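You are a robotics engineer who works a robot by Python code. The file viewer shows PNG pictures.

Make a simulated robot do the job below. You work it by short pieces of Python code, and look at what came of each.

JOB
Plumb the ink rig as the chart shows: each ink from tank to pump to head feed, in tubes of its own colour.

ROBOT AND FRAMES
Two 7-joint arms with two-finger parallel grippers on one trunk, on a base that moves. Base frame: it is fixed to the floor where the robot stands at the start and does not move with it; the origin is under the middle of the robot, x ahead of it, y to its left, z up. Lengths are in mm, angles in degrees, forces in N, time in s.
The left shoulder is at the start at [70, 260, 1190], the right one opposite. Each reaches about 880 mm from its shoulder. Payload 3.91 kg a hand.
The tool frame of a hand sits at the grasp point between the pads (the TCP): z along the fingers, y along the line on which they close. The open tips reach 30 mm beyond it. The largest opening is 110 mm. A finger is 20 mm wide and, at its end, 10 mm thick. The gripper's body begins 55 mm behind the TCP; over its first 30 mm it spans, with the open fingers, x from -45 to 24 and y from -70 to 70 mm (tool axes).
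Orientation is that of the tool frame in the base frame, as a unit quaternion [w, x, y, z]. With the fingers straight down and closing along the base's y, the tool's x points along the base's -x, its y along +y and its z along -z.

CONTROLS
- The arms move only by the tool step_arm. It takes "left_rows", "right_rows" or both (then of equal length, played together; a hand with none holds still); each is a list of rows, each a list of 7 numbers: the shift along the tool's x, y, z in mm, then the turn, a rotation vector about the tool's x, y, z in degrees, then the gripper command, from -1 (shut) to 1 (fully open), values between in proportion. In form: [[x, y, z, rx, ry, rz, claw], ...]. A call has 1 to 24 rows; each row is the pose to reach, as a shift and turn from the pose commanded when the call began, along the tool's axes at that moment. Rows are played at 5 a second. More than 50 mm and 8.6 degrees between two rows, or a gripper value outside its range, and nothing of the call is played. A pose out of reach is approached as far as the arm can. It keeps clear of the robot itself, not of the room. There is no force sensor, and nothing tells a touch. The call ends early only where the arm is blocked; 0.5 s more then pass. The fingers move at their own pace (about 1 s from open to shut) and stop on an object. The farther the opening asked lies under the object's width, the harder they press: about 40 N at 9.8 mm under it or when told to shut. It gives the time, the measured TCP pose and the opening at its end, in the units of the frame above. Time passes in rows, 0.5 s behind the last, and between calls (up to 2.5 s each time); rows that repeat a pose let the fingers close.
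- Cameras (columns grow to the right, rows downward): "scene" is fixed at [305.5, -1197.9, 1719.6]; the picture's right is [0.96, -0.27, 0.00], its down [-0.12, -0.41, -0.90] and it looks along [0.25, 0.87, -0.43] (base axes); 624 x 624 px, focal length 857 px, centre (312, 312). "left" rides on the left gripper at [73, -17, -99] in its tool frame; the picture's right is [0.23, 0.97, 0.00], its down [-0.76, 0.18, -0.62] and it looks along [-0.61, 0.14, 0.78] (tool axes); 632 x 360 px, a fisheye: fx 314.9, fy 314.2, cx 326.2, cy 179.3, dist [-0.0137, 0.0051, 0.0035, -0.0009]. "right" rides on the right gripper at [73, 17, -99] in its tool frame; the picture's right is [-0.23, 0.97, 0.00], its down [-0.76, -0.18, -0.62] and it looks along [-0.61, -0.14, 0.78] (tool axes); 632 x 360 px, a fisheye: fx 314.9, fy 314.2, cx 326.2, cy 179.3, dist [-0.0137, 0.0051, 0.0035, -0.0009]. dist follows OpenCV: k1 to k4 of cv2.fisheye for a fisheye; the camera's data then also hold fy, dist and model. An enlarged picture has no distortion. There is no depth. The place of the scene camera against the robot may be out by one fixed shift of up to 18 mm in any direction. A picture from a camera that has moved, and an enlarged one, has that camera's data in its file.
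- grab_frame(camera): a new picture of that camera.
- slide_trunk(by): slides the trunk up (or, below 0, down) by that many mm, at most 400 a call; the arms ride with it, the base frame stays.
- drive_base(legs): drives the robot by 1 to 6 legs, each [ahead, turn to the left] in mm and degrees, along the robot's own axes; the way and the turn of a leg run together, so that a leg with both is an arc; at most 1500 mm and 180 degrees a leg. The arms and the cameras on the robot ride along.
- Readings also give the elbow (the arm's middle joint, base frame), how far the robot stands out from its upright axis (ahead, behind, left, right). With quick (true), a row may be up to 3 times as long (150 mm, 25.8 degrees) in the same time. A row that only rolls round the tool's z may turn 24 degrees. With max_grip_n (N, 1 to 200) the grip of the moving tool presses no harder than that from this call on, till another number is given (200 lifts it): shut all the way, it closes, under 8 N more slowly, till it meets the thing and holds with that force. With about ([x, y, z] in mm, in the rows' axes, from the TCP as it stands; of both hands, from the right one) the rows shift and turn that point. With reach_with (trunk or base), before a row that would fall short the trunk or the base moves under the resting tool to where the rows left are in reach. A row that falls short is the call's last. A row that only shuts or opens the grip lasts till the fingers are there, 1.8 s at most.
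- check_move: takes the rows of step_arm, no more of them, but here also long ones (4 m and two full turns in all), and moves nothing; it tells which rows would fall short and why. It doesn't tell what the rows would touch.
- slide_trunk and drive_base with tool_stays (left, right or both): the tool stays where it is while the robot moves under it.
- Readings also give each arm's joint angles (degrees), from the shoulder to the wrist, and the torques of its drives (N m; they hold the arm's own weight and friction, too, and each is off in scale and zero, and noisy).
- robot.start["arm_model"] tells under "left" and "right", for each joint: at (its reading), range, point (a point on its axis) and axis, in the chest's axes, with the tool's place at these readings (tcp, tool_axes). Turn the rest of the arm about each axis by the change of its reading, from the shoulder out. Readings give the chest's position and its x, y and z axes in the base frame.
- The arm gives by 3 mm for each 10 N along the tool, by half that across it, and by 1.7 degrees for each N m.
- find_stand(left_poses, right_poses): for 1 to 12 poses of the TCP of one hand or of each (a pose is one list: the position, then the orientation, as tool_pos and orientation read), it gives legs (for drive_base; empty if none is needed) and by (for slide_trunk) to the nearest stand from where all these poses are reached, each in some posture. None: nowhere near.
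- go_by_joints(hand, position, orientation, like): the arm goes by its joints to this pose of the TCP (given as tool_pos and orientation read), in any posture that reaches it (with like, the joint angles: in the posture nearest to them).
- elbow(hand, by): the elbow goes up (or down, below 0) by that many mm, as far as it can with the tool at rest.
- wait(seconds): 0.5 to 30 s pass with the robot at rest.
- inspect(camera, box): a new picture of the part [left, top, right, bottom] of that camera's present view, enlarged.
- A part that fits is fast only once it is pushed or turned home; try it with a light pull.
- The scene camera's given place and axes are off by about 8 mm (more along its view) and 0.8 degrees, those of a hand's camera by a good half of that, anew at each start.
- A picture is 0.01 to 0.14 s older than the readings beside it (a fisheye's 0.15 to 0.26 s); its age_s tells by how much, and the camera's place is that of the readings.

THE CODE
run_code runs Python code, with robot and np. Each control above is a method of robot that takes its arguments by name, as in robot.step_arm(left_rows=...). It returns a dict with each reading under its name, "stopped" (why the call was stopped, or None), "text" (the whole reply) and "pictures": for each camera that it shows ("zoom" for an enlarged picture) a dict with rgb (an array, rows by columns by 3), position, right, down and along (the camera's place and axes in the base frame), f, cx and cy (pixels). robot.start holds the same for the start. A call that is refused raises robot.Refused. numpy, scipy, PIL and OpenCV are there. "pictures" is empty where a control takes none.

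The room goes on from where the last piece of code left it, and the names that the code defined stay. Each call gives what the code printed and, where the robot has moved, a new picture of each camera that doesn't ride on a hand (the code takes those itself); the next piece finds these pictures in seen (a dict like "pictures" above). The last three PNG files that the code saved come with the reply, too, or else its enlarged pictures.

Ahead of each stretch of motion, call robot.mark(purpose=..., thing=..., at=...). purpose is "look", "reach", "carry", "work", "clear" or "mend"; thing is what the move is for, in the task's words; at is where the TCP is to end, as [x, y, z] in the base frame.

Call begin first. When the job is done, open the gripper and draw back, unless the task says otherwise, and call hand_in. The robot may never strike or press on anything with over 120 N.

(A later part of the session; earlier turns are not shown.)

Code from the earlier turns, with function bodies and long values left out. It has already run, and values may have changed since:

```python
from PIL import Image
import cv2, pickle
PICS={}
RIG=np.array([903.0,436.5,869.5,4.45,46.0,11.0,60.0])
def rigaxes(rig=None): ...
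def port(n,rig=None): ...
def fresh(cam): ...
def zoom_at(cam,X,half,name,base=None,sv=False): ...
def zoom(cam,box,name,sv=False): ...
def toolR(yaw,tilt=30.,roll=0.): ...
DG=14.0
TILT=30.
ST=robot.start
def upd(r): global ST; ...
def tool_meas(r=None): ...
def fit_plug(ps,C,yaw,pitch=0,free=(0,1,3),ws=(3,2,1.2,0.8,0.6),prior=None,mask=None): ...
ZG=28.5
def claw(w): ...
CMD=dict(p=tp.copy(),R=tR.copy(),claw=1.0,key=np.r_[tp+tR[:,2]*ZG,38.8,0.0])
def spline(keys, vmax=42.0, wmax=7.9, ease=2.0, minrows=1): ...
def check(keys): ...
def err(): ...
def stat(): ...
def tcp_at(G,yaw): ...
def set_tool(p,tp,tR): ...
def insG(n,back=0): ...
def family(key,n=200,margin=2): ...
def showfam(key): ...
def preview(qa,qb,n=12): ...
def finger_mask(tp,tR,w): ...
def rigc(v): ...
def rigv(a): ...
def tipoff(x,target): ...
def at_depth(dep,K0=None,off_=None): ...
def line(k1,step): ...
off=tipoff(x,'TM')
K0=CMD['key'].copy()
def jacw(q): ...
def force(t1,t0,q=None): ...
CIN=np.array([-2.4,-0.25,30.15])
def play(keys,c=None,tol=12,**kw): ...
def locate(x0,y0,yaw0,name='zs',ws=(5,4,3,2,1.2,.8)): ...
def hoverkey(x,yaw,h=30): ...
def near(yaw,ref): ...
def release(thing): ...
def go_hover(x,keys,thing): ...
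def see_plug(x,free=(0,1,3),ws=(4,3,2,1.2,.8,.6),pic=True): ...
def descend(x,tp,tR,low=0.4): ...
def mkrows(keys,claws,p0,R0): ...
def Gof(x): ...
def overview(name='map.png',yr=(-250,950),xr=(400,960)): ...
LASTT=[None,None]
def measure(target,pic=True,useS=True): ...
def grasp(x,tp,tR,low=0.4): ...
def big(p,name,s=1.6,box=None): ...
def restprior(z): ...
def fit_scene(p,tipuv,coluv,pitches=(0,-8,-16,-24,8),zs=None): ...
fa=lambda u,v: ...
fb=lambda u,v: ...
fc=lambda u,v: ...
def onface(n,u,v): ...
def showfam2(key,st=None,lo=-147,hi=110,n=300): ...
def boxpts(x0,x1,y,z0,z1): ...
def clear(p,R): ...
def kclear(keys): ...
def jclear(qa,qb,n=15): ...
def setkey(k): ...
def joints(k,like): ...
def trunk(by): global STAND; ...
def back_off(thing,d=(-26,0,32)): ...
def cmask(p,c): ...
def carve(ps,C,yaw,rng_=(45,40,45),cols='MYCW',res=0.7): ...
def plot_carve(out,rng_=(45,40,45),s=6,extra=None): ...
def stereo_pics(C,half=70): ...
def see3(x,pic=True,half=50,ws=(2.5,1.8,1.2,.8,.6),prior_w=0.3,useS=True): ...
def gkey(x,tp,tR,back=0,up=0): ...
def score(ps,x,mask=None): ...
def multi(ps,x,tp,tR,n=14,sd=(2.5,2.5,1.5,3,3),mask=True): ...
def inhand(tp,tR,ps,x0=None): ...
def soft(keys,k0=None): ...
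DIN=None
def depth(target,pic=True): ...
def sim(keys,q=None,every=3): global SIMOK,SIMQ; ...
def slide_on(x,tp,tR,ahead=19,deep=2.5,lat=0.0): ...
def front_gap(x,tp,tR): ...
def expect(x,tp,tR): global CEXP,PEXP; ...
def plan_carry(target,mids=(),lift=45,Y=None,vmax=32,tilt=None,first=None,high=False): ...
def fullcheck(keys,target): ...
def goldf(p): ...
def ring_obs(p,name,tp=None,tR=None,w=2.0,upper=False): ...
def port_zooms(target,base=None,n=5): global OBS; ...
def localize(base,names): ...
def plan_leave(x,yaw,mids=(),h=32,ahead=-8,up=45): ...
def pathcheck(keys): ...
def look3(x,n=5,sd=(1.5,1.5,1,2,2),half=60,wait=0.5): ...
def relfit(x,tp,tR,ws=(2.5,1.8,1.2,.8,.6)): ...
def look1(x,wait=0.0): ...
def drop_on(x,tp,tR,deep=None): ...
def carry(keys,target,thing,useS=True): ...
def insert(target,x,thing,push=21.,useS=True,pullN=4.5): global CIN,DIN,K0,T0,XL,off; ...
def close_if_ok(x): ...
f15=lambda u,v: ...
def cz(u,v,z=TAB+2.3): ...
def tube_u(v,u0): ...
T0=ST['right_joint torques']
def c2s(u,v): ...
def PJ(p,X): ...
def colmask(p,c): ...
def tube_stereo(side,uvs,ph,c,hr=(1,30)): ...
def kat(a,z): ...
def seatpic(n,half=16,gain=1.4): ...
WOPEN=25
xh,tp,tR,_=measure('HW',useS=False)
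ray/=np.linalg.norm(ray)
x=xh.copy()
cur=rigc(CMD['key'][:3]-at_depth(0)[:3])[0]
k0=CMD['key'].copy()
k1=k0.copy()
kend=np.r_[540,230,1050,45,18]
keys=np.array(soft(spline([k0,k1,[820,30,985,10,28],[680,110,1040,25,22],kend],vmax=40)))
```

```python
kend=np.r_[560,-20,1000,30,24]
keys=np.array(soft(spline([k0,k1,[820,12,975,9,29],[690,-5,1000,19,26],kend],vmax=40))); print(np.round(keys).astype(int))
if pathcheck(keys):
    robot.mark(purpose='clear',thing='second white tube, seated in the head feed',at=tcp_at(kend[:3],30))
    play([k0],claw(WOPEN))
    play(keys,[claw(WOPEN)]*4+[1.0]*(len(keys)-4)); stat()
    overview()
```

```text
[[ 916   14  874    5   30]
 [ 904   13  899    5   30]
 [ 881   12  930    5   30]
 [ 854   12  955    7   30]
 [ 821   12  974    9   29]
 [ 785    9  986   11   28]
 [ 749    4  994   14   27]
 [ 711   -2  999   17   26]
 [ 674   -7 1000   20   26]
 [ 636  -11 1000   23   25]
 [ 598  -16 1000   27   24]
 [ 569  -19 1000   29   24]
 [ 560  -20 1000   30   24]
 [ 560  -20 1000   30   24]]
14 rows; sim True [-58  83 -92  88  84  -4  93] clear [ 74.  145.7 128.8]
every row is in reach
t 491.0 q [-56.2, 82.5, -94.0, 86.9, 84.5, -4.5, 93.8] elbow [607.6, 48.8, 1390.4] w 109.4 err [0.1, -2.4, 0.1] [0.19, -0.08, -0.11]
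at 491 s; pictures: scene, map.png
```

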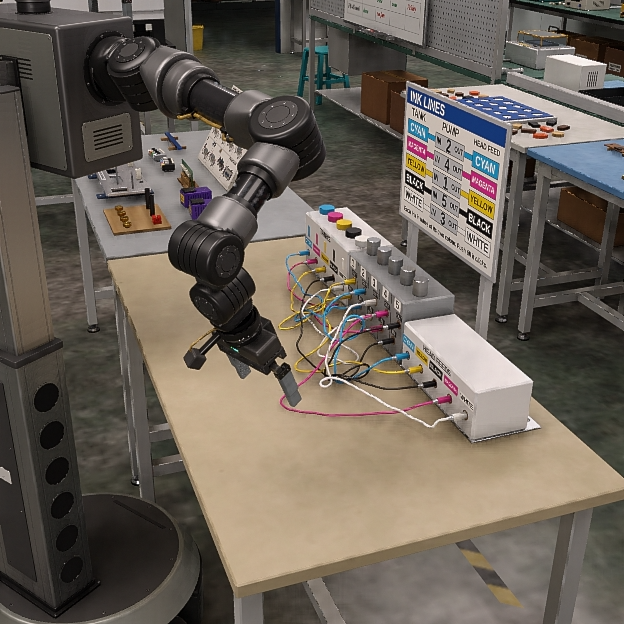

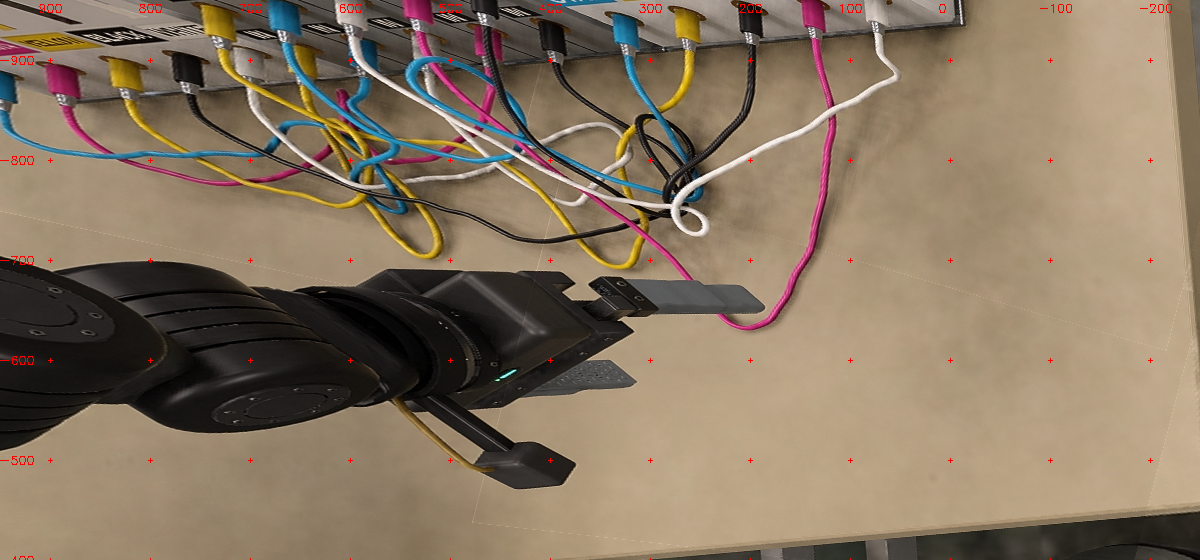

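```python
names=['TC','TM','TY','TK','TW','I1','I2','I3','I4','I5','O1','O2','O3','O4','O5','HC','HY','HK','HM','HW']
nx,ny,nz=rigaxes(); tiles={}; 
for n in names:
    C=port(n)-nx*12.5; a=zoom_at('scene',C,52,'s_'+n)
    xs=np.r_[C,RIG[3],0]; uv=PJ(a,port(n)-nx*15); im=np.clip(np.asarray(a['rgb'])*1.3,0,255).astype(np.uint8)
    S=3; box=[int(uv[0])-66,int(uv[1])-36,int(uv[0])+66,int(uv[1])+36]
    t=np.array(Image.fromarray(im).crop(box).resize((132*S,72*S),Image.BICUBIC))
    for back,r in [(0,6),(25,6),(35.3,2.9)]:
        for th in np.linspace(0,2*np.pi,18):
            q=(PJ(a,port(n)-nx*back+r*(np.cos(th)*ny+np.sin(th)*nz))-box[:2]+0.5)*S-0.5; cv2.circle(t,(int(round(q[0])),int(round(q[1]))),1,(0,255,0),-1)
    cv2.putText(t,n,(4,22),cv2.FONT_HERSHEY_SIMPLEX,0.8,(255,0,0),2); tiles[n]=t
Image.fromarray(np.vstack([np.hstack([tiles[names[c*5+r]] for c in (0,1)]) for r in range(5)])).save('a.png')
Image.fromarray(np.vstack([np.hstack([tiles[names[c*5+r]] for c in (2,3)]) for r in range(5)])).save('b.png')
ch=zoom('scene',[385,75,555,290],'chart'); big(ch,'c.png',1.5)
```

```text
at 491 s; pictures: a.png, b.png, c.png
```

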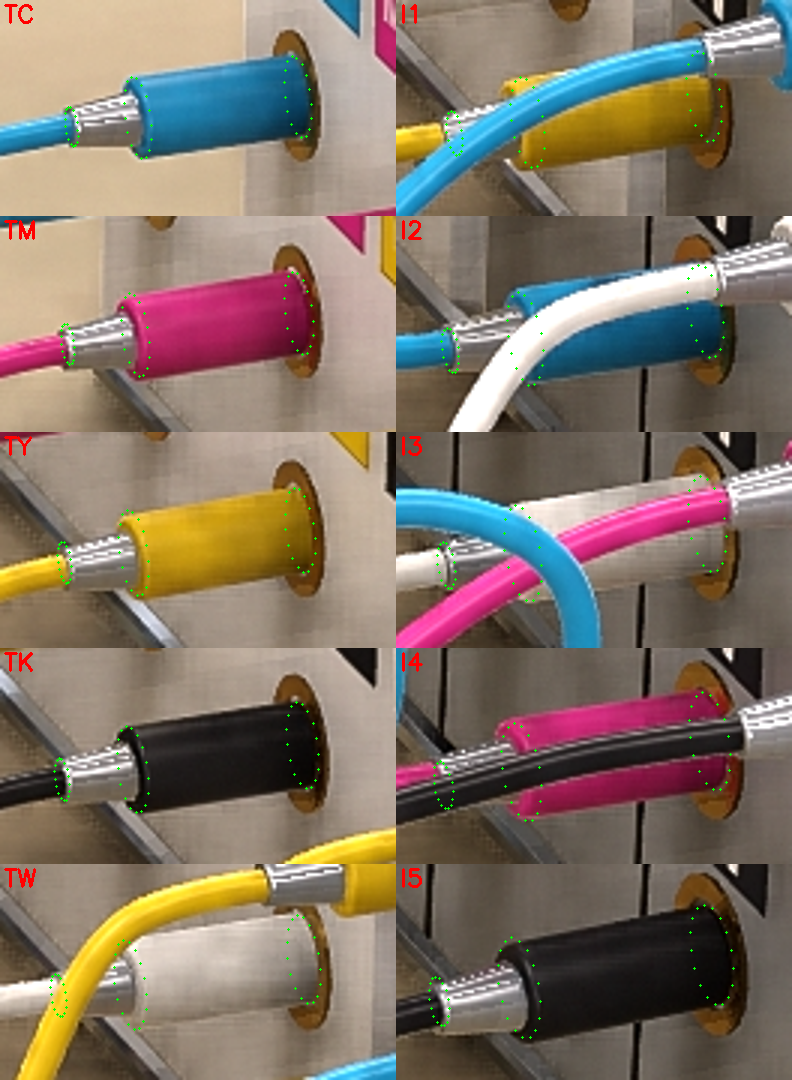

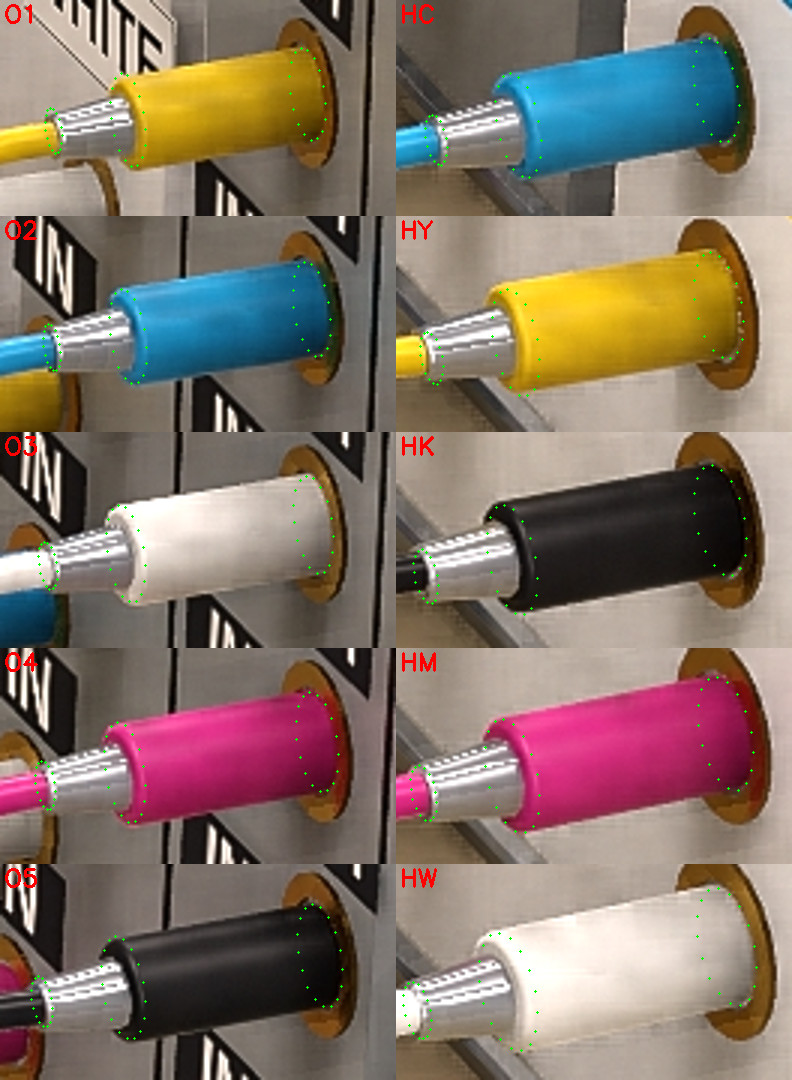

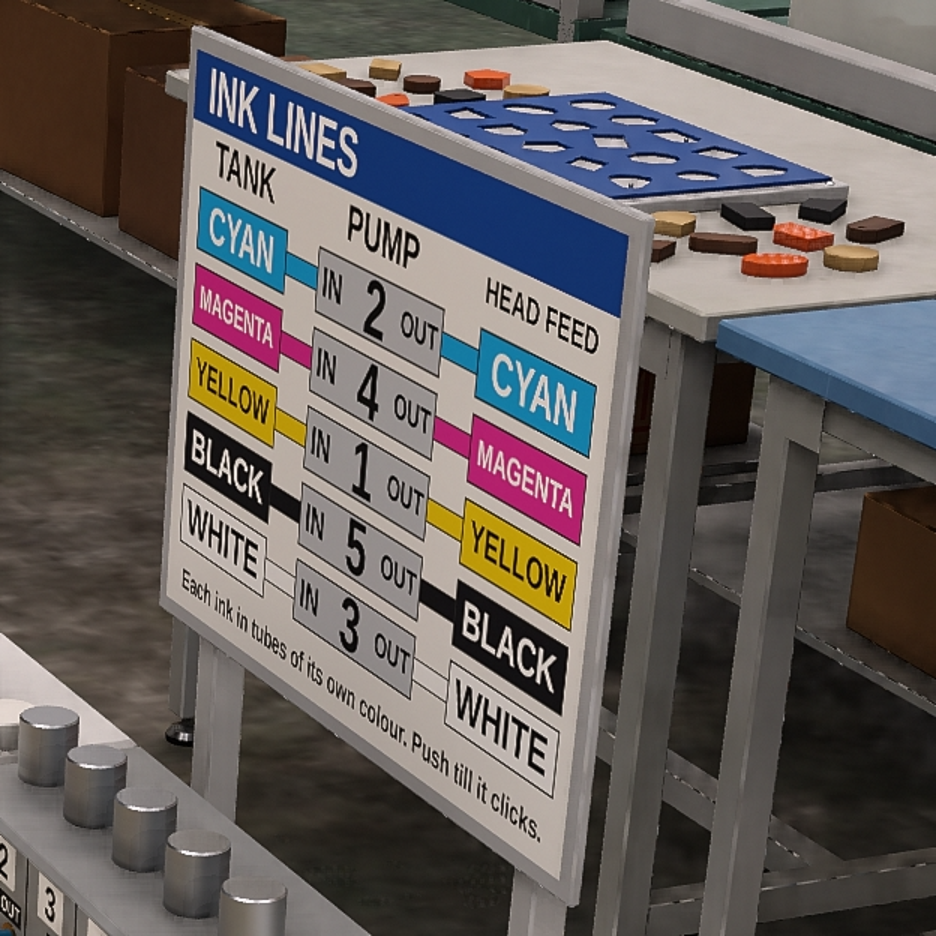

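```python
def seat_tile(n,half=14,ring=True):
    a=zoom_at('scene',port(n)-nx*14,half,'za'); im=np.clip(np.asarray(a['rgb'])*1.35,0,255).astype(np.uint8).copy()
    if ring:
        for back,r in [(0,6),(25,6),(35.3,2.9)]:
            for th in np.linspace(0,2*np.pi,24): cv2.circle(im,tuple(int(round(v)) for v in PJ(a,port(n)-nx*back+r*(np.cos(th)*ny+np.sin(th)*nz))),1,(0,255,0),-1)
    uv=PJ(a,port(n)-nx*14).astype(int); t=im[uv[1]-130:uv[1]+130]; t=np.ascontiguousarray(t); cv2.putText(t,n,(4,22),cv2.FONT_HERSHEY_SIMPLEX,0.8,(255,0,0),2); return t
Image.fromarray(np.vstack([np.hstack([seat_tile(a_,16),seat_tile(b_,16)]) for a_,b_ in [('I1','TY'),('HY','O1'),('HC','HK'),('TW','I2')]])).save('a.png')
for n in names:
    p=PICS['s_'+n]; res=[]
    for d0 in (0,1.5):
        try:
            xx,e,k=fit_plug([p],port(n)-nx*(12.5+d0),RIG[3],0,free=(0,2),ws=(1.8,1.2,.8,.6)); res.append((round(e,2),k,np.round(rigc(xx[:3]+nx*12.5-port(n)),2).tolist()))
        except Exception as ex: res.append(None)
    print(n,res)
```

```text
TC [(0.1, 91, [-0.06, 0.01, -0.02]), (0.1, 91, [-0.12, -0.12, 0.04])]
TM [(0.12, 92, [-0.33, 0.03, -0.48]), (0.13, 92, [-0.37, -0.1, -0.43])]
TY [(0.18, 86, [1.47, -0.13, -0.66]), (0.14, 83, [0.23, -0.15, -0.65])]
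TK [(0.07, 92, [0.03, -0.0, -0.2]), (0.06, 92, [-0.02, -0.13, -0.14])]
TW [(0.12, 79, [-0.03, 0.0, 0.06]), (0.12, 79, [-0.08, -0.12, 0.12])]
I1 [(0.12, 87, [-1.12, 0.1, -0.21]), (0.12, 87, [-1.17, -0.03, -0.14])]
I2 [(0.08, 91, [0.24, -0.02, 0.35]), (0.09, 91, [0.16, -0.15, 0.42])]
I3 [(0.15, 86, [0.07, -0.01, 0.07]), (0.13, 85, [0.0, -0.13, 0.14])]
I4 [(0.06, 92, [-0.3, 0.03, 0.26]), (0.06, 92, [-0.35, -0.1, 0.33])]
I5 [(0.19, 92, [-0.0, 0.0, -0.59]), (0.2, 92, [-0.07, -0.13, -0.52])]
O1 [(0.12, 86, [-0.04, 0.0, -0.29]), (0.12, 86, [-0.09, -0.12, -0.23])]
O2 [(0.06, 92, [0.11, -0.01, -0.06]), (0.07, 92, [0.06, -0.14, 0.01])]
O3 [(0.18, 91, [0.05, -0.0, -0.33]), (0.19, 91, [-0.0, -0.13, -0.26])]
O4 [(0.08, 92, [0.1, -0.01, -0.19]), (0.08, 92, [0.04, -0.13, -0.12])]
O5 [(0.1, 92, [0.03, -0.0, -0.26]), (0.09, 92, [-0.03, -0.13, -0.19])]
HC [(0.11, 92, [0.01, -0.0, -0.09]), (0.11, 92, [-0.05, -0.13, -0.01])]
HY [(0.13, 93, [-0.45, 0.04, 0.28]), (0.13, 93, [-0.54, -0.08, 0.36])]
HK [(0.05, 92, [-0.13, 0.01, 0.13]), (0.05, 92, [-0.2, -0.11, 0.21])]
HM [(0.07, 92, [0.1, -0.01, -0.04]), (0.07, 92, [0.03, -0.13, 0.05])]
HW [(0.11, 75, [0.09, -0.01, 0.2]), (0.11, 75, [0.01, -0.13, 0.3])]
at 491 s; pictures: a.png
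```

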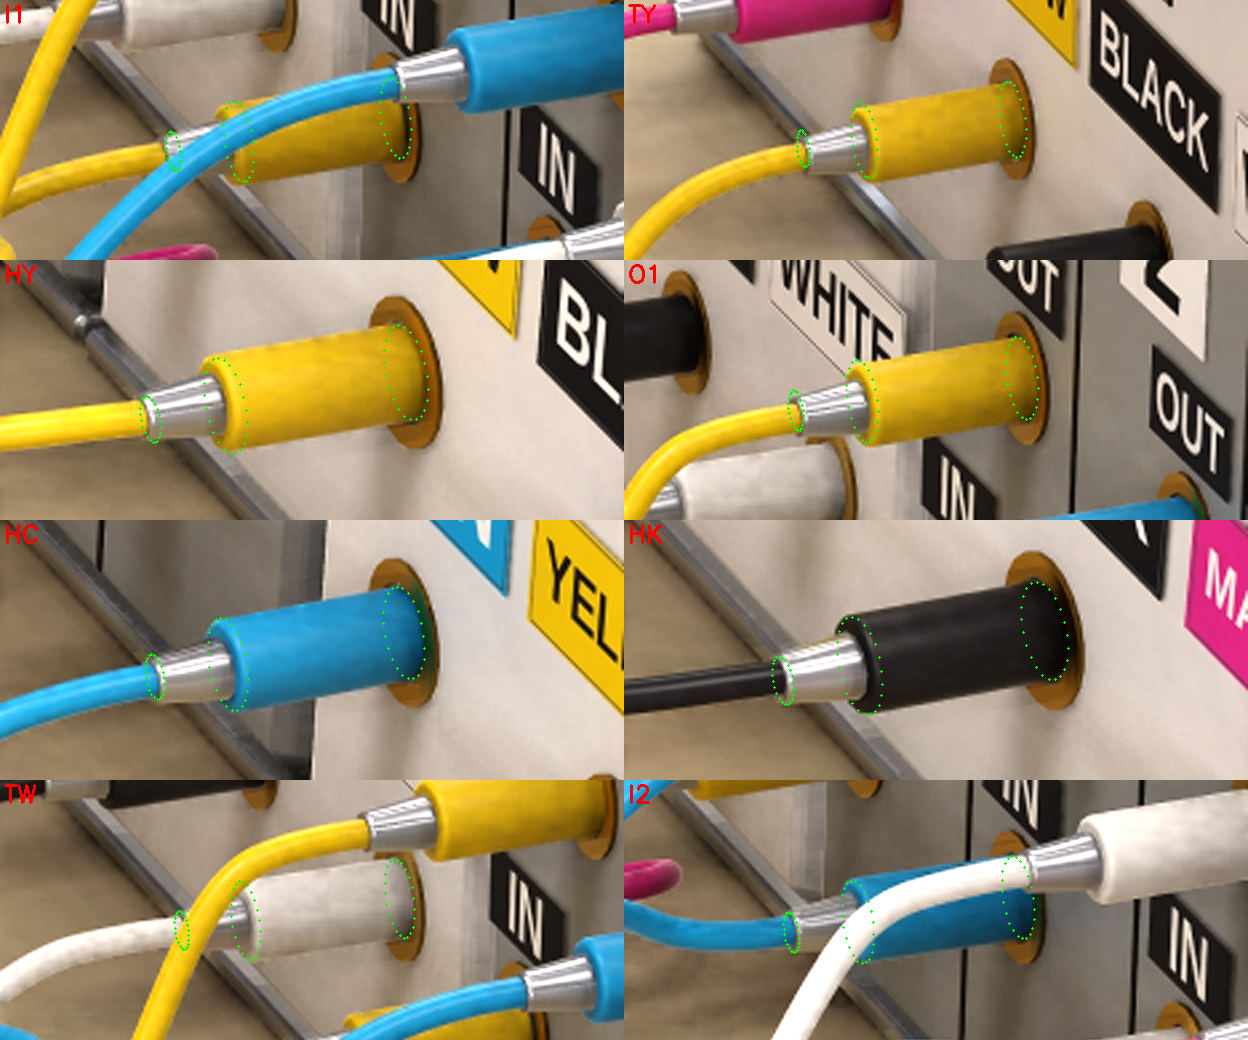

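```python
hb=fresh('right'); tp,tR=tool_meas(); set_tool(hb,tp,tR); PICS['hb']=hb; big(hb,'hand.png',2)
a=zoom('scene',[270,240,480,450],'ze'); big(a,'c.png',1.8)
print(DG)
```

```text
14.0
at 491 s; pictures: hand.png, c.png
```

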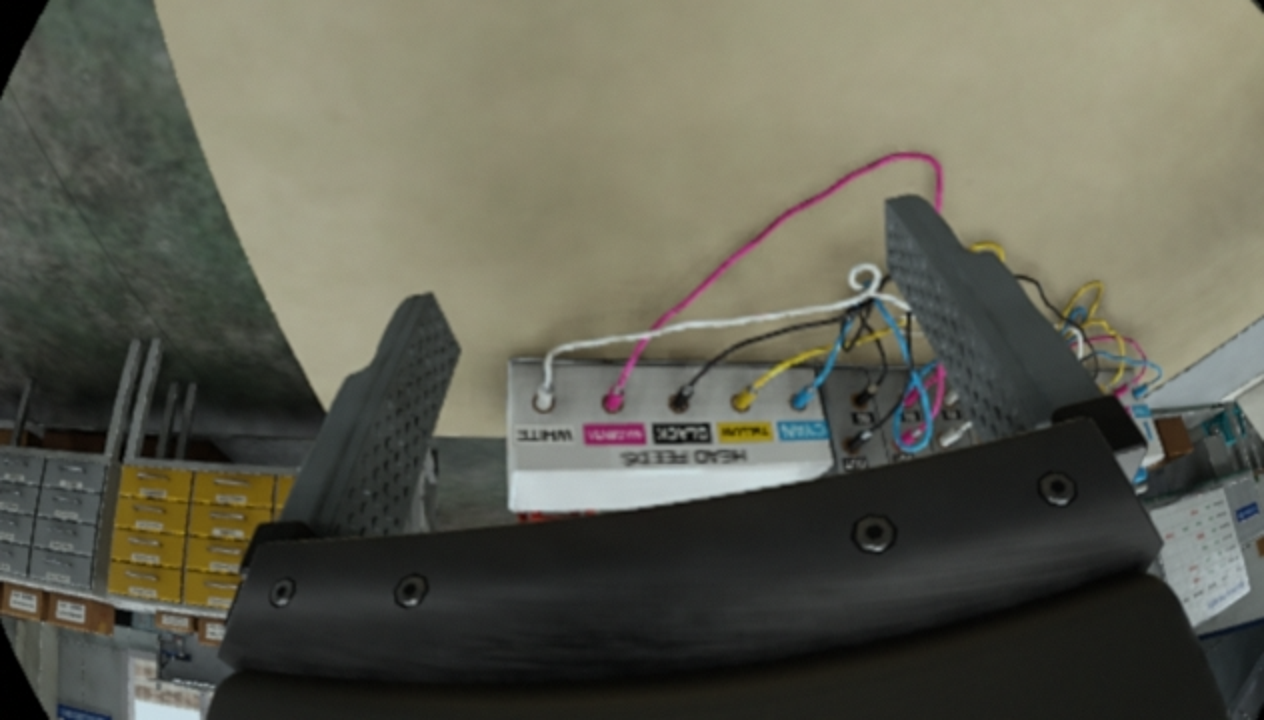

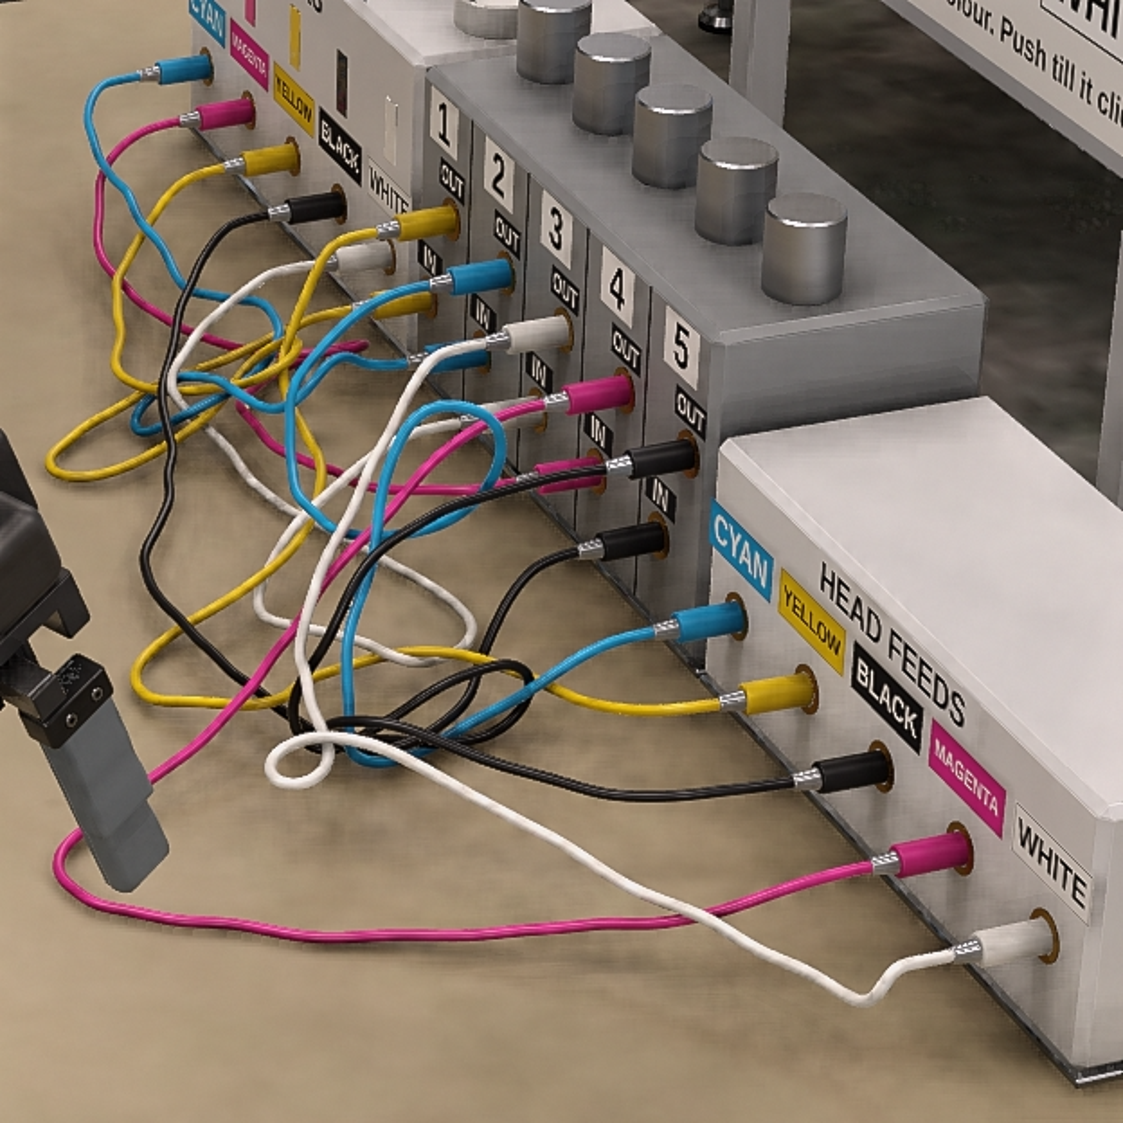

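```python
WOPEN=21
def seated(n,out=0.): return np.r_[port(n)-nx*(12.5+out),RIG[3],0]
x=seated('HY',0.5); k0=CMD['key'].copy()
H=np.r_[x[:3]-nx*(3+15)+[0,-1,27],RIG[3],30]
keys=np.array(soft(spline([k0,[720,90,995,16,28],[*(H[:3]+rigv([-42,-8,52])),RIG[3]+2,30],H],vmax=40))); print(np.round(keys).astype(int))
if pathcheck(keys):
    robot.mark(purpose='mend',thing='yellow plug in the head feed: press it fully home',at=tcp_at(insG('HY'),RIG[3]))
    play(keys,claw(WOPEN)); upd(robot.wait(seconds=0.5)); stat()
    base,nm=port_zooms('HY'); tp,tR,dx,ks,mx=localize(base,nm); print(ks,mx,dx,rigc(tp+tR[:,2]*ZG-port('HY'))); big(base,'hand.png',2)
```

```text
[[ 568  -15 1000   29   24]
 [ 592    2 1000   27   25]
 [ 625   24  999   24   26]
 [ 657   46  998   21   27]
 [ 689   68  997   19   27]
 [ 721   90  995   16   28]
 [ 751  114  990   14   29]
 [ 780  138  980   11   29]
 [ 809  160  967    9   30]
 [ 838  178  949    7   30]
 [ 865  188  924    6   30]
 [ 881  192  901    5   30]
 [ 886  192  893    5   30]
 [ 887  192  892    5   30]]
14 rows; sim True [-24  82 -35  90  -3 -22 113] clear [21.7 82.5 65.6]
every row is in reach
t 494.5 q [-16.6, 83.3, -45.4, 91.2, -0.8, -22.2, 115.2] elbow [665.6, 92.0, 1356.7] w 20.6 err [-0.9, 0.3, 0.3] [0.05, 0.07, 0.11]
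['HC', 'HK', 'HM', 'HY', 'I5', 'O5'] 0.1875846997588395 [-0.8  1.   0.4  0.1 -0.   0. ] [-32.4   1.1  27.9]
at 495 s; pictures: scene, hand.png
```

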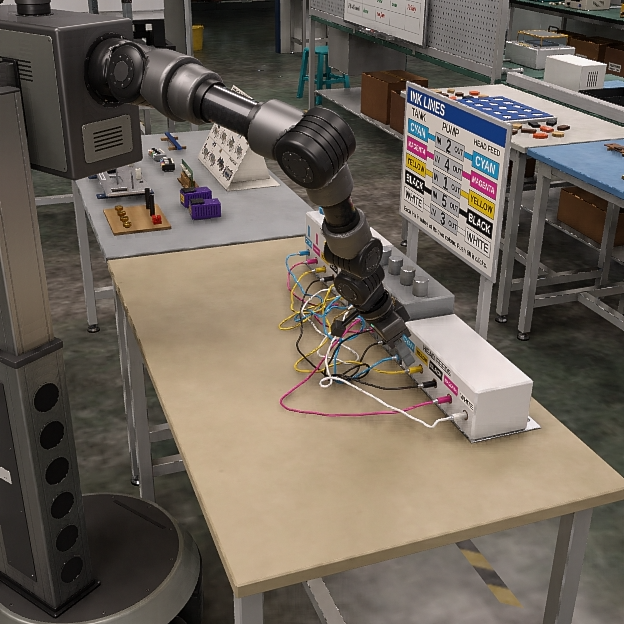

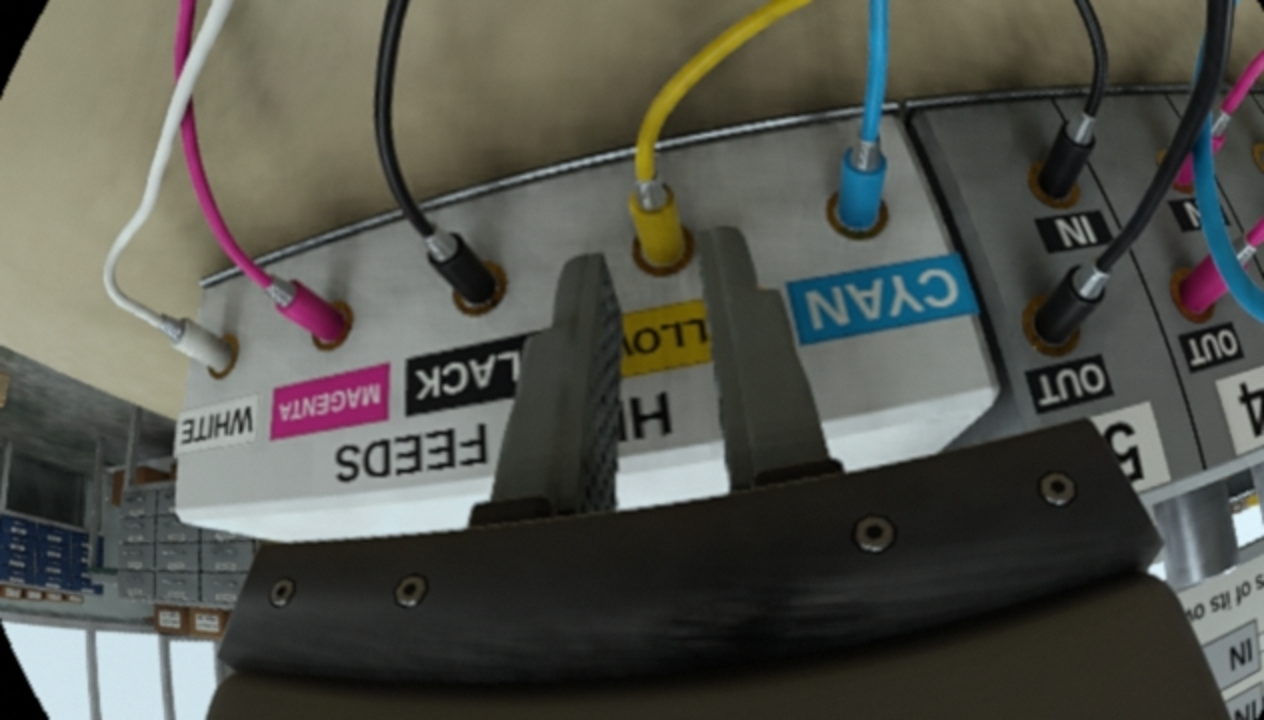

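```python
def gnow(n):
    base,nm=port_zooms(n,n=4); tp,tR,dx,ks,mx=localize(base,nm); g=rigc(tp+tR[:,2]*ZG-port(n)); print('G rel port',np.round(g,2).tolist(),len(ks),round(mx,1)); return g,tp,tR
def seat_out(n):
    p=zoom_at('scene',port(n)-nx*12.5,52,'s_'+n); xx,e,k=fit_plug([p],port(n)-nx*13,RIG[3],0,free=(0,2),ws=(1.8,1.2,.8,.6)); r=rigc(xx[:3]+nx*12.5-port(n)); print(n,'seat',np.round(r,2).tolist(),round(e,2),k); return r
def straddle(n,g,want):
    k0=CMD['key'].copy(); k1=k0.copy(); k1[:3]+=rigv(np.array(want)-g)
    play(soft([k0+(k1-k0)*a for a in (0.3,0.7,1)])); upd(robot.wait(seconds=0.5)); stat(); return gnow(n)
def grip_press(n,g,tp,tR,out,push=21.,dz=0.5):
    global off,K0,CIN,DIN,T0
    k=CMD['key'].copy(); side=(tR[:,1]@rigv(g*[0,1,1]))-0.25; k[:3]-=tR[:,1]*side*0.9
    play([k,k],-1.0); stat()
    if not 9.5<ST['right_width']<12.5: return False
    g,tp,tR=gnow(n); xs=seated(n,out); CIN=(xs[:3]-tp)@tR; DIN=nx@tR; print('in tool',CIN)
    K0=CMD['key'].copy(); off=np.array([10-out,0,-dz]); T0=ST['right_joint torques']
    robot.mark(purpose='work',thing='yellow plug: press it fully home',at=tcp_at(insG(n),RIG[3]))
    play([at_depth(d) for d in [12,16,push-1.5,push]],tol=18); depth(n); return True
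g=rigc(tp+tR[:,2]*ZG-port('HY'))
g,tp,tR=straddle('HY',g,[-16.5,0.25,-0.8])
if abs(g[1])<3 and -19.5<g[0]<-14 and -3<g[2]<1: print(grip_press('HY',g,tp,tR,0.5))
```

```text
t 496.1 q [-14.9, 76.6, -40.2, 83.5, -5.3, -19.6, 109.6] elbow [654.1, 93.7, 1315.9] w 20.6 err [-0.6, 1.9, 0.7] [0.06, -0.16, 0.11]
G rel port [-16.48, 1.52, -1.01] 5 0.2
t 496.5 q [-14.9, 76.5, -40.2, 83.2, -5.4, -19.2, 109.6] elbow [653.3, 92.9, 1316.4] w 11.0 err [-1.2, 1.2, 0.9] [0.08, 0.07, -0.0]
G rel port [-16.52, 1.26, -1.02] 4 0.3
in tool [-3.6 -1.3 29.4]
tip-port [ 9.73 -0.89 -0.27] pitch -1.09 | F [17.03 -0.34 -0.38] ports 3 0.3
True
at 498 s; pictures: scene, t.png
```

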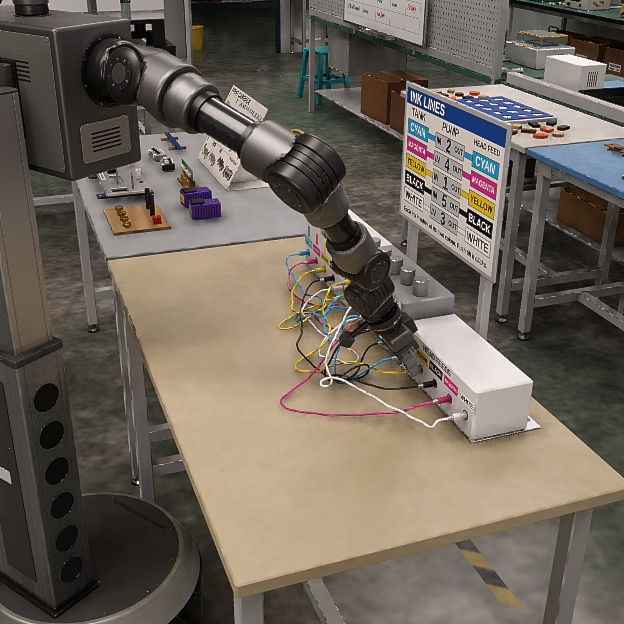

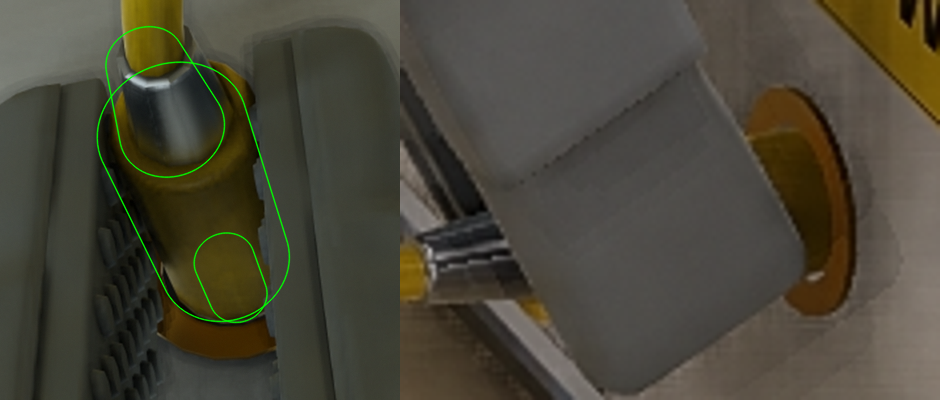

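```python
t1=seat_tile('HY',16)
play([at_depth(d) for d in [15,9.5,6.8]],tol=18); d=depth('HY')
t2=seat_tile('HY',16)
Image.fromarray(np.vstack([t1,t2])).resize((624*2,520*2),Image.BICUBIC).save('a.png')
```

```text
tip-port [ 9.83 -0.95 -0.15] pitch -0.20 | F [-1.79  0.39  3.04] ports 4 0.3
at 498 s; pictures: scene, t.png, a.png
```

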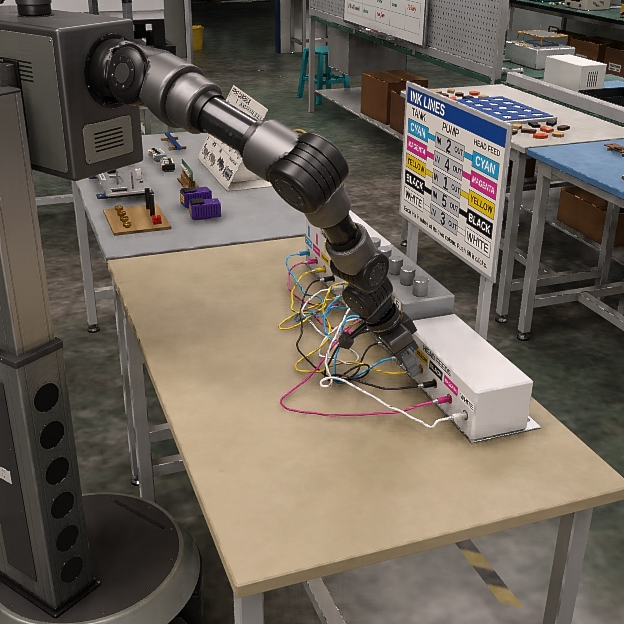

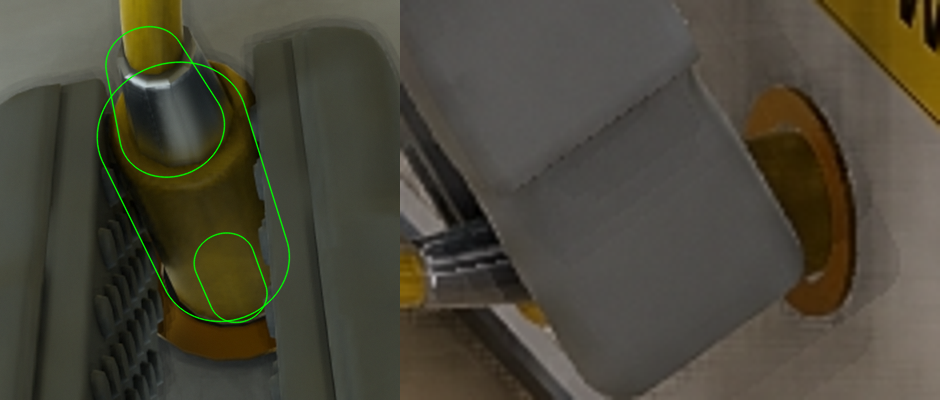

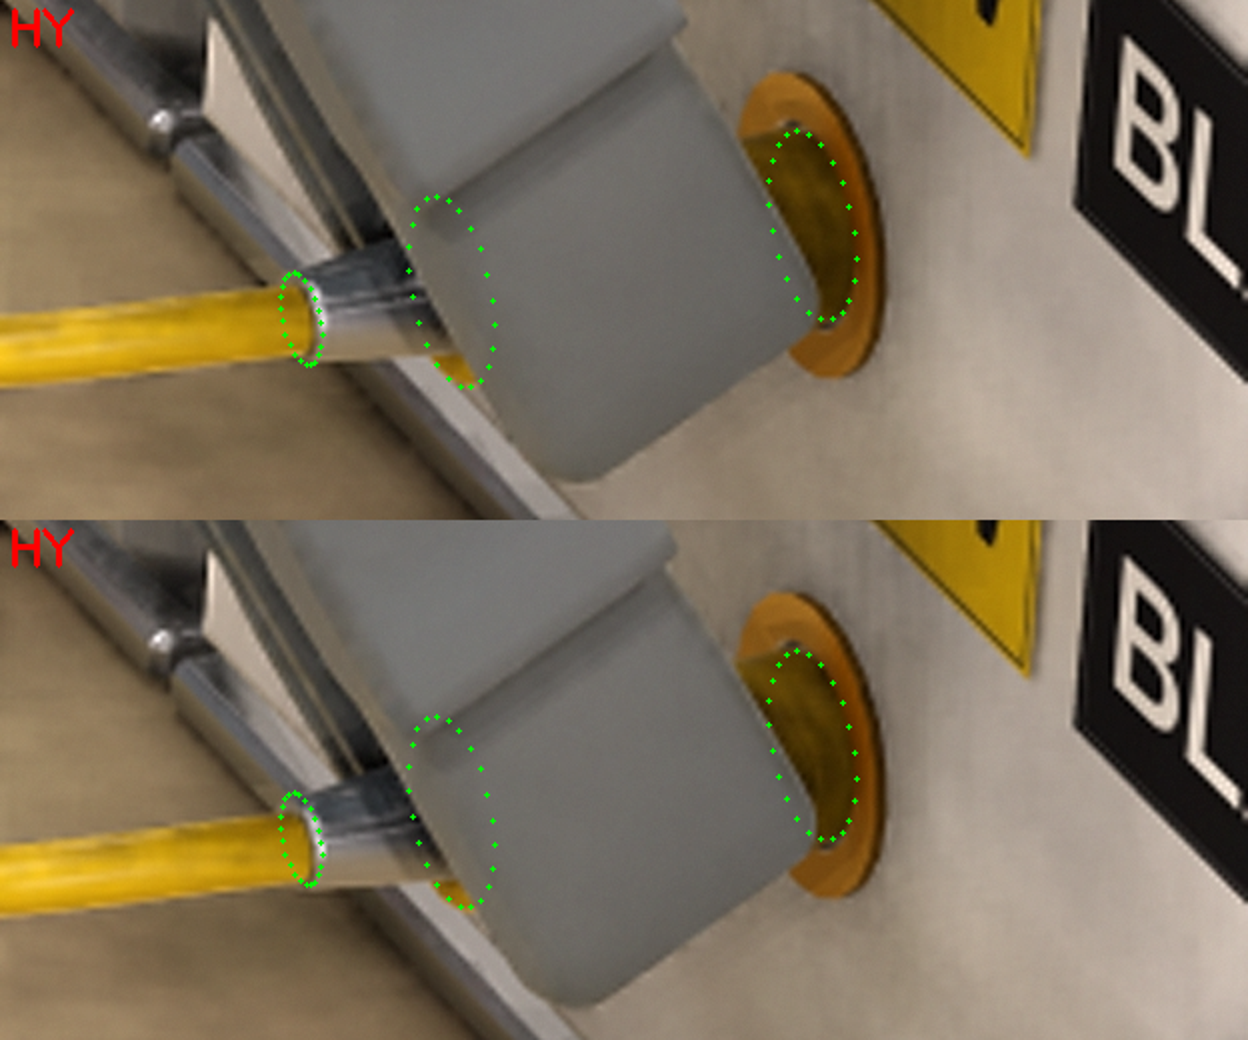

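```python
def ROLLF(G):
    s=np.clip((G[1]-300)/220.,0,1); return -18*s*s*(3-2*s)
def gpose(G,yaw,tilt=None):
    R=toolR(yaw,TILT if tilt is None else tilt,ROLLF(G)); return np.asarray(G,float)-R[:,2]*ZG,R
WOPEN=19
up=np.array([0,np.sin(np.radians(18)),np.cos(np.radians(18))])
def kI(d,h): return np.r_[port('I1')+rigv(np.array([-d,-1.0,0])+up*h),RIG[3],30]
k0=CMD['key'].copy(); k0[:3]+=rigv([2.5,0,0]); k1=k0.copy(); k1[:3]+=rigv([-20,0,42])
keys=np.array(soft(spline([k0,k1,[850,255,985,5,30],[825,430,1000,5,30],kI(58,95),kI(33,28)],vmax=36))); print(np.round(keys).astype(int))
allk=np.vstack([keys,kI(17.5,0),kI(7,0)])
sim(allk,every=0); print(SIMOK,np.round(SIMQ[-1])); print(check(allk)); print(kclear(allk)[-8:])
p_,R_=gpose(kI(17.5,0)[:3],RIG[3],30); print(rigc(-R_[:,2]))
```

```text
[[ 899  191  872    5   30]
 [ 887  190  895    5   30]
 [ 874  195  926    5   30]
 [ 864  213  954    5   30]
 [ 855  237  977    5   30]
 [ 847  268  988    5   30]
 [ 839  302  993    5   30]
 [ 833  335  996    5   30]
 [ 829  368  998    5   30]
 [ 826  401 1000    5   30]
 [ 825  434 1000    5   30]
 [ 825  466  998    5   30]
 [ 825  500  993    5   30]
 [ 825  533  986    5   30]
 [ 825  566  975    5   30]
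 [ 825  589  952    5   30]
 [ 838  583  921    5   30]
 [ 848  574  899    5   30]
 [ 851  570  892    5   30]
 [ 852  570  892    5   30]]
False [ 53.  33. -88.  73. -68. -58. 157.]
right hand would fall short: row 10, 11, 12, 13, 14, 15, 16, 17, 18, 19, 20 (row 10: joint 5, 7 at its end (1 is at the shoulder); short by 7.0 mm and 1.0 degrees; another posture of the arm reaches the last pose; with reach_with the robot looks for a place from which the rows are in reach)
[[ 50.5 155.7 141.5]
 [ 48.3 132.8 118.7]
 [ 36.2 101.3  87.2]
 [ 26.5  79.3  65.2]
 [ 23.7  72.6  58.4]
 [ 23.6  72.3  58.2]
 [  8.1  45.7  31.5]
 [  0.   45.7  31.5]]
[-0.5  0.3  0.8]
at 498 s; pictures: scene
```

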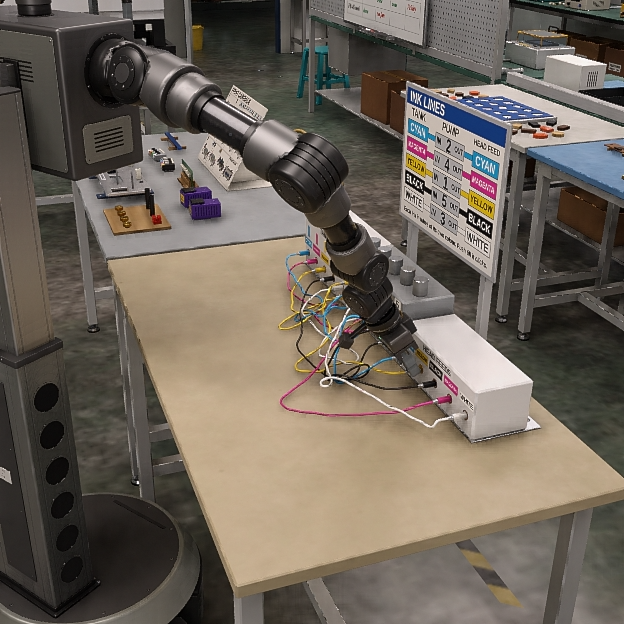

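```python
RL=15.
def ROLLF(G):
    s=np.clip((G[1]-470)/85.,0,1)*np.clip((975-G[2])/65.,0,1); return -RL*s*s*(3-2*s)
up=np.array([0,np.sin(np.radians(RL)),np.cos(np.radians(RL))])
keys=np.array(soft(spline([k0,k1,[852,255,982,5,30],[835,420,978,5,30],[830,535,958,5,30],kI(46,62),kI(33,28)],vmax=32))); print(np.round(keys).astype(int))
allk=np.vstack([keys,kI(17.5,0),kI(7,0)])
sim(allk,every=0); print(SIMOK); print(np.round(np.array(SIMQ)[8:]).astype(int)); print(check(allk)); print([round(ROLLF(k),1) for k in allk])
rows=mkrows(keys,[0]*len(keys),CMD['p'],CMD['R']); r_=np.array(rows); print(np.linalg.norm(np.diff(r_[:,:3],axis=0),axis=1).max(),np.linalg.norm(np.diff(r_[:,3:6],axis=0),axis=1).max())
```

```text
[[899 191 871   5  30]
 [889 190 893   5  30]
 [876 193 921   5  30]
 [867 207 948   5  30]
 [859 228 970   5  30]
 [852 256 982   5  30]
 [847 287 982   5  30]
 [843 319 981   5  30]
 [840 350 980   5  30]
 [837 382 980   5  30]
 [835 413 978   5  30]
 [834 445 976   5  30]
 [832 476 972   5  30]
 [831 507 966   5  30]
 [830 537 957   5  30]
 [833 563 944   5  30]
 [840 576 920   5  30]
 [849 572 899   5  30]
 [852 569 893   5  30]
 [852 569 892   5  30]]
False
[[-10  78 -24 120 -41 -50 134]
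 [ -2  71 -24 120 -55 -55 139]
 [  7  64 -26 119 -68 -58 146]
 [ 14  58 -29 118 -80 -61 154]
 [ 24  55 -41 116 -84 -62 162]
 [ 36  53 -56 113 -84 -62 169]
 [ 42  49 -64 108 -84 -62 172]
 [ 48  43 -72 100 -84 -61 172]
 [ 53  36 -81  89 -84 -60 172]
 [ 52  34 -82  84 -83 -61 171]
 [ 52  34 -83  83 -80 -61 169]
 [ 52  34 -83  83 -80 -61 169]
 [ 51  35 -85  78 -67 -60 157]
 [ 51  35 -85  76 -65 -58 154]]
right hand would fall short: row 15, 16, 17, 18 (row 15: joint 5, 7 at its end (1 is at the shoulder); short by 21.0 mm and 1.0 degrees; another posture of the arm reaches the last pose; with reach_with the robot looks for a place from which the rows are in reach)
[np.float64(-0.0), np.float64(-0.0), np.float64(-0.0), np.float64(-0.0), np.float64(-0.0), np.float64(-0.0), np.float64(-0.0), np.float64(-0.0), np.float64(-0.0), np.float64(-0.0), np.float64(-0.0), np.float64(-0.0), np.float64(-0.0), np.float64(-0.2), np.float64(-1.7), np.float64(-7.1), np.float64(-14.0), np.float64(-15.0), np.float64(-15.0), np.float64(-15.0), np.float64(-15.0), np.float64(-15.0)]
31.630889058726 6.951771943411596
at 498 s; pictures: scene
```

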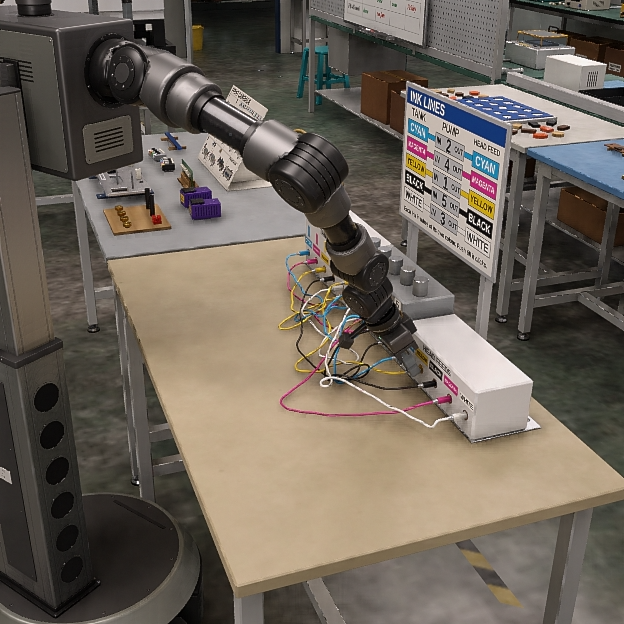

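```python
for ya,yb,yc,tl in [(18,26,16,26),(22,32,20,24),(25,35,24,22)]:
    kb=kI(50,62); kb[3]=yc; kb[4]=(30+tl)/2
    keys=np.array(soft(spline([k0,k1,[850,255,982,7,29],[826,420,978,ya,tl],[820,535,958,yb,tl],kb,kI(33,28)],vmax=32)))
    allk=np.vstack([keys,kI(17.5,0),kI(7,0)])
    sim(allk,every=0); print(SIMOK,len(keys)); print(np.round(np.array(SIMQ)[-9:]).astype(int)); c=check(allk); print(c,kclear(keys)[3:].min(0))
    r_=np.array(mkrows(keys,[0]*len(keys),CMD['p'],CMD['R'])); print(np.linalg.norm(np.diff(r_[:,:3],axis=0),axis=1).max(),np.linalg.norm(np.diff(r_[:,3:6],axis=0),axis=1).max())
    if SIMOK and c.startswith('every'): break
print(np.round(keys).astype(int))
```

```text
True 21
[[ 19  52 -32 113 -75 -55 128]
 [ 25  46 -36 109 -82 -61 134]
 [ 42  43 -63 101 -84 -63 154]
 [ 55  36 -86  91 -83 -59 169]
 [ 54  35 -86  85 -80 -59 170]
 [ 54  34 -86  83 -79 -59 170]
 [ 54  34 -86  83 -79 -59 170]
 [ 52  35 -88  78 -67 -58 159]
 [ 53  35 -88  76 -65 -57 156]]
every row is in reach [23.6 74.4 59.7]
30.31283706222716 8.803201359454064
[[899 191 871   5  30]
 [889 190 891   5  30]
 [877 192 919   5  30]
 [868 205 945   5  30]
 [860 224 967   6  29]
 [852 249 981   7  29]
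 [844 279 982   8  29]
 [839 309 981  10  28]
 [834 340 981  12  27]
 [831 370 980  14  26]
 [828 401 979  17  26]
 [825 432 977  19  26]
 [823 462 974  21  26]
 [821 493 969  24  26]
 [820 522 962  26  26]
 [822 549 952  25  26]
 [829 571 936  20  27]
 [840 576 914  12  29]
 [849 572 898   7  30]
 [852 569 893   5  30]
 [852 569 892   5  30]]
at 498 s; pictures: scene
```

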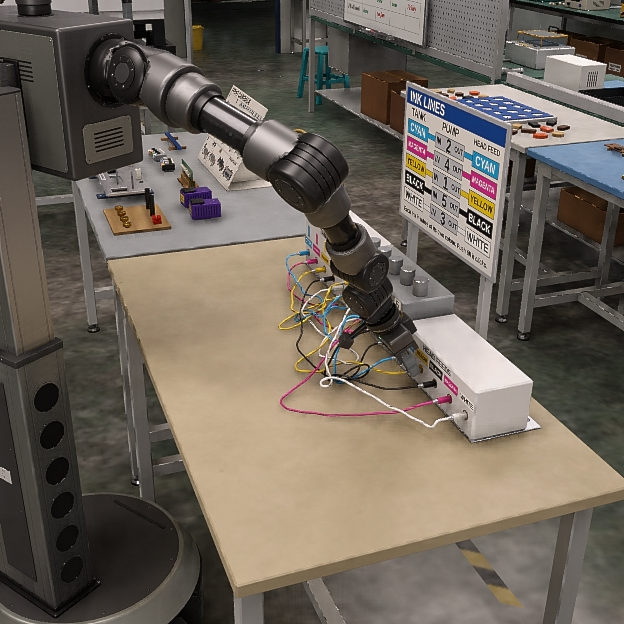

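```python
kb=kI(50,62); kb[3]=19; kb[4]=28; kh=kI(33,28); kh[3]=8
keys=np.array(soft(spline([k0,k1,[850,255,982,7,29],[826,420,978,18,26],[820,535,958,26,26],kb,kh],vmax=32,wmax=5.5)))
r_=np.array(mkrows(keys,[0]*len(keys),CMD['p'],CMD['R'])); st=np.linalg.norm(np.diff(r_[:,3:6],axis=0),axis=1).max(); print(len(keys),st)
if st<8.4 and pathcheck(keys):
    robot.mark(purpose='clear',thing='yellow plug, seated in the head feed',at=tcp_at(k1[:3],5)); play([k0],claw(WOPEN))
    robot.mark(purpose='mend',thing='yellow plug in pump 1 IN: press it fully home',at=tcp_at(insG('I1'),RIG[3]))
    play(keys,claw(WOPEN)); upd(robot.wait(seconds=0.5)); stat()
    g,tp,tR=gnow('I1'); big(fresh('right'),'hand.png',2); a=zoom_at('scene',port('I1')-nx*30+[0,0,25],30,'zd'); big(a,'c.png',1.5); seat_out('HY'); seat_out('I1')
```

```text
21 7.7045677678967275
21 rows; sim True [ 45  35 -71  84 -80 -67 158] clear [22.4 74.4 59.7]
every row is in reach
t 504.6 q [47.5, 35.3, -74.9, 84.5, -79.6, -65.0, 161.0] elbow [741.9, 381.9, 1216.3] w 18.9 err [-0.3, 1.6, 1.5] [-0.05, 0.2, 0.03]
G rel port [-33.96, 9.67, 28.11] 4 0.3
HY seat [-0.05, -0.04, 0.1] 0.12 92
I1 seat [-1.21, 0.06, -0.15] 0.12 86
at 505 s; pictures: scene, hand.png, c.png
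```

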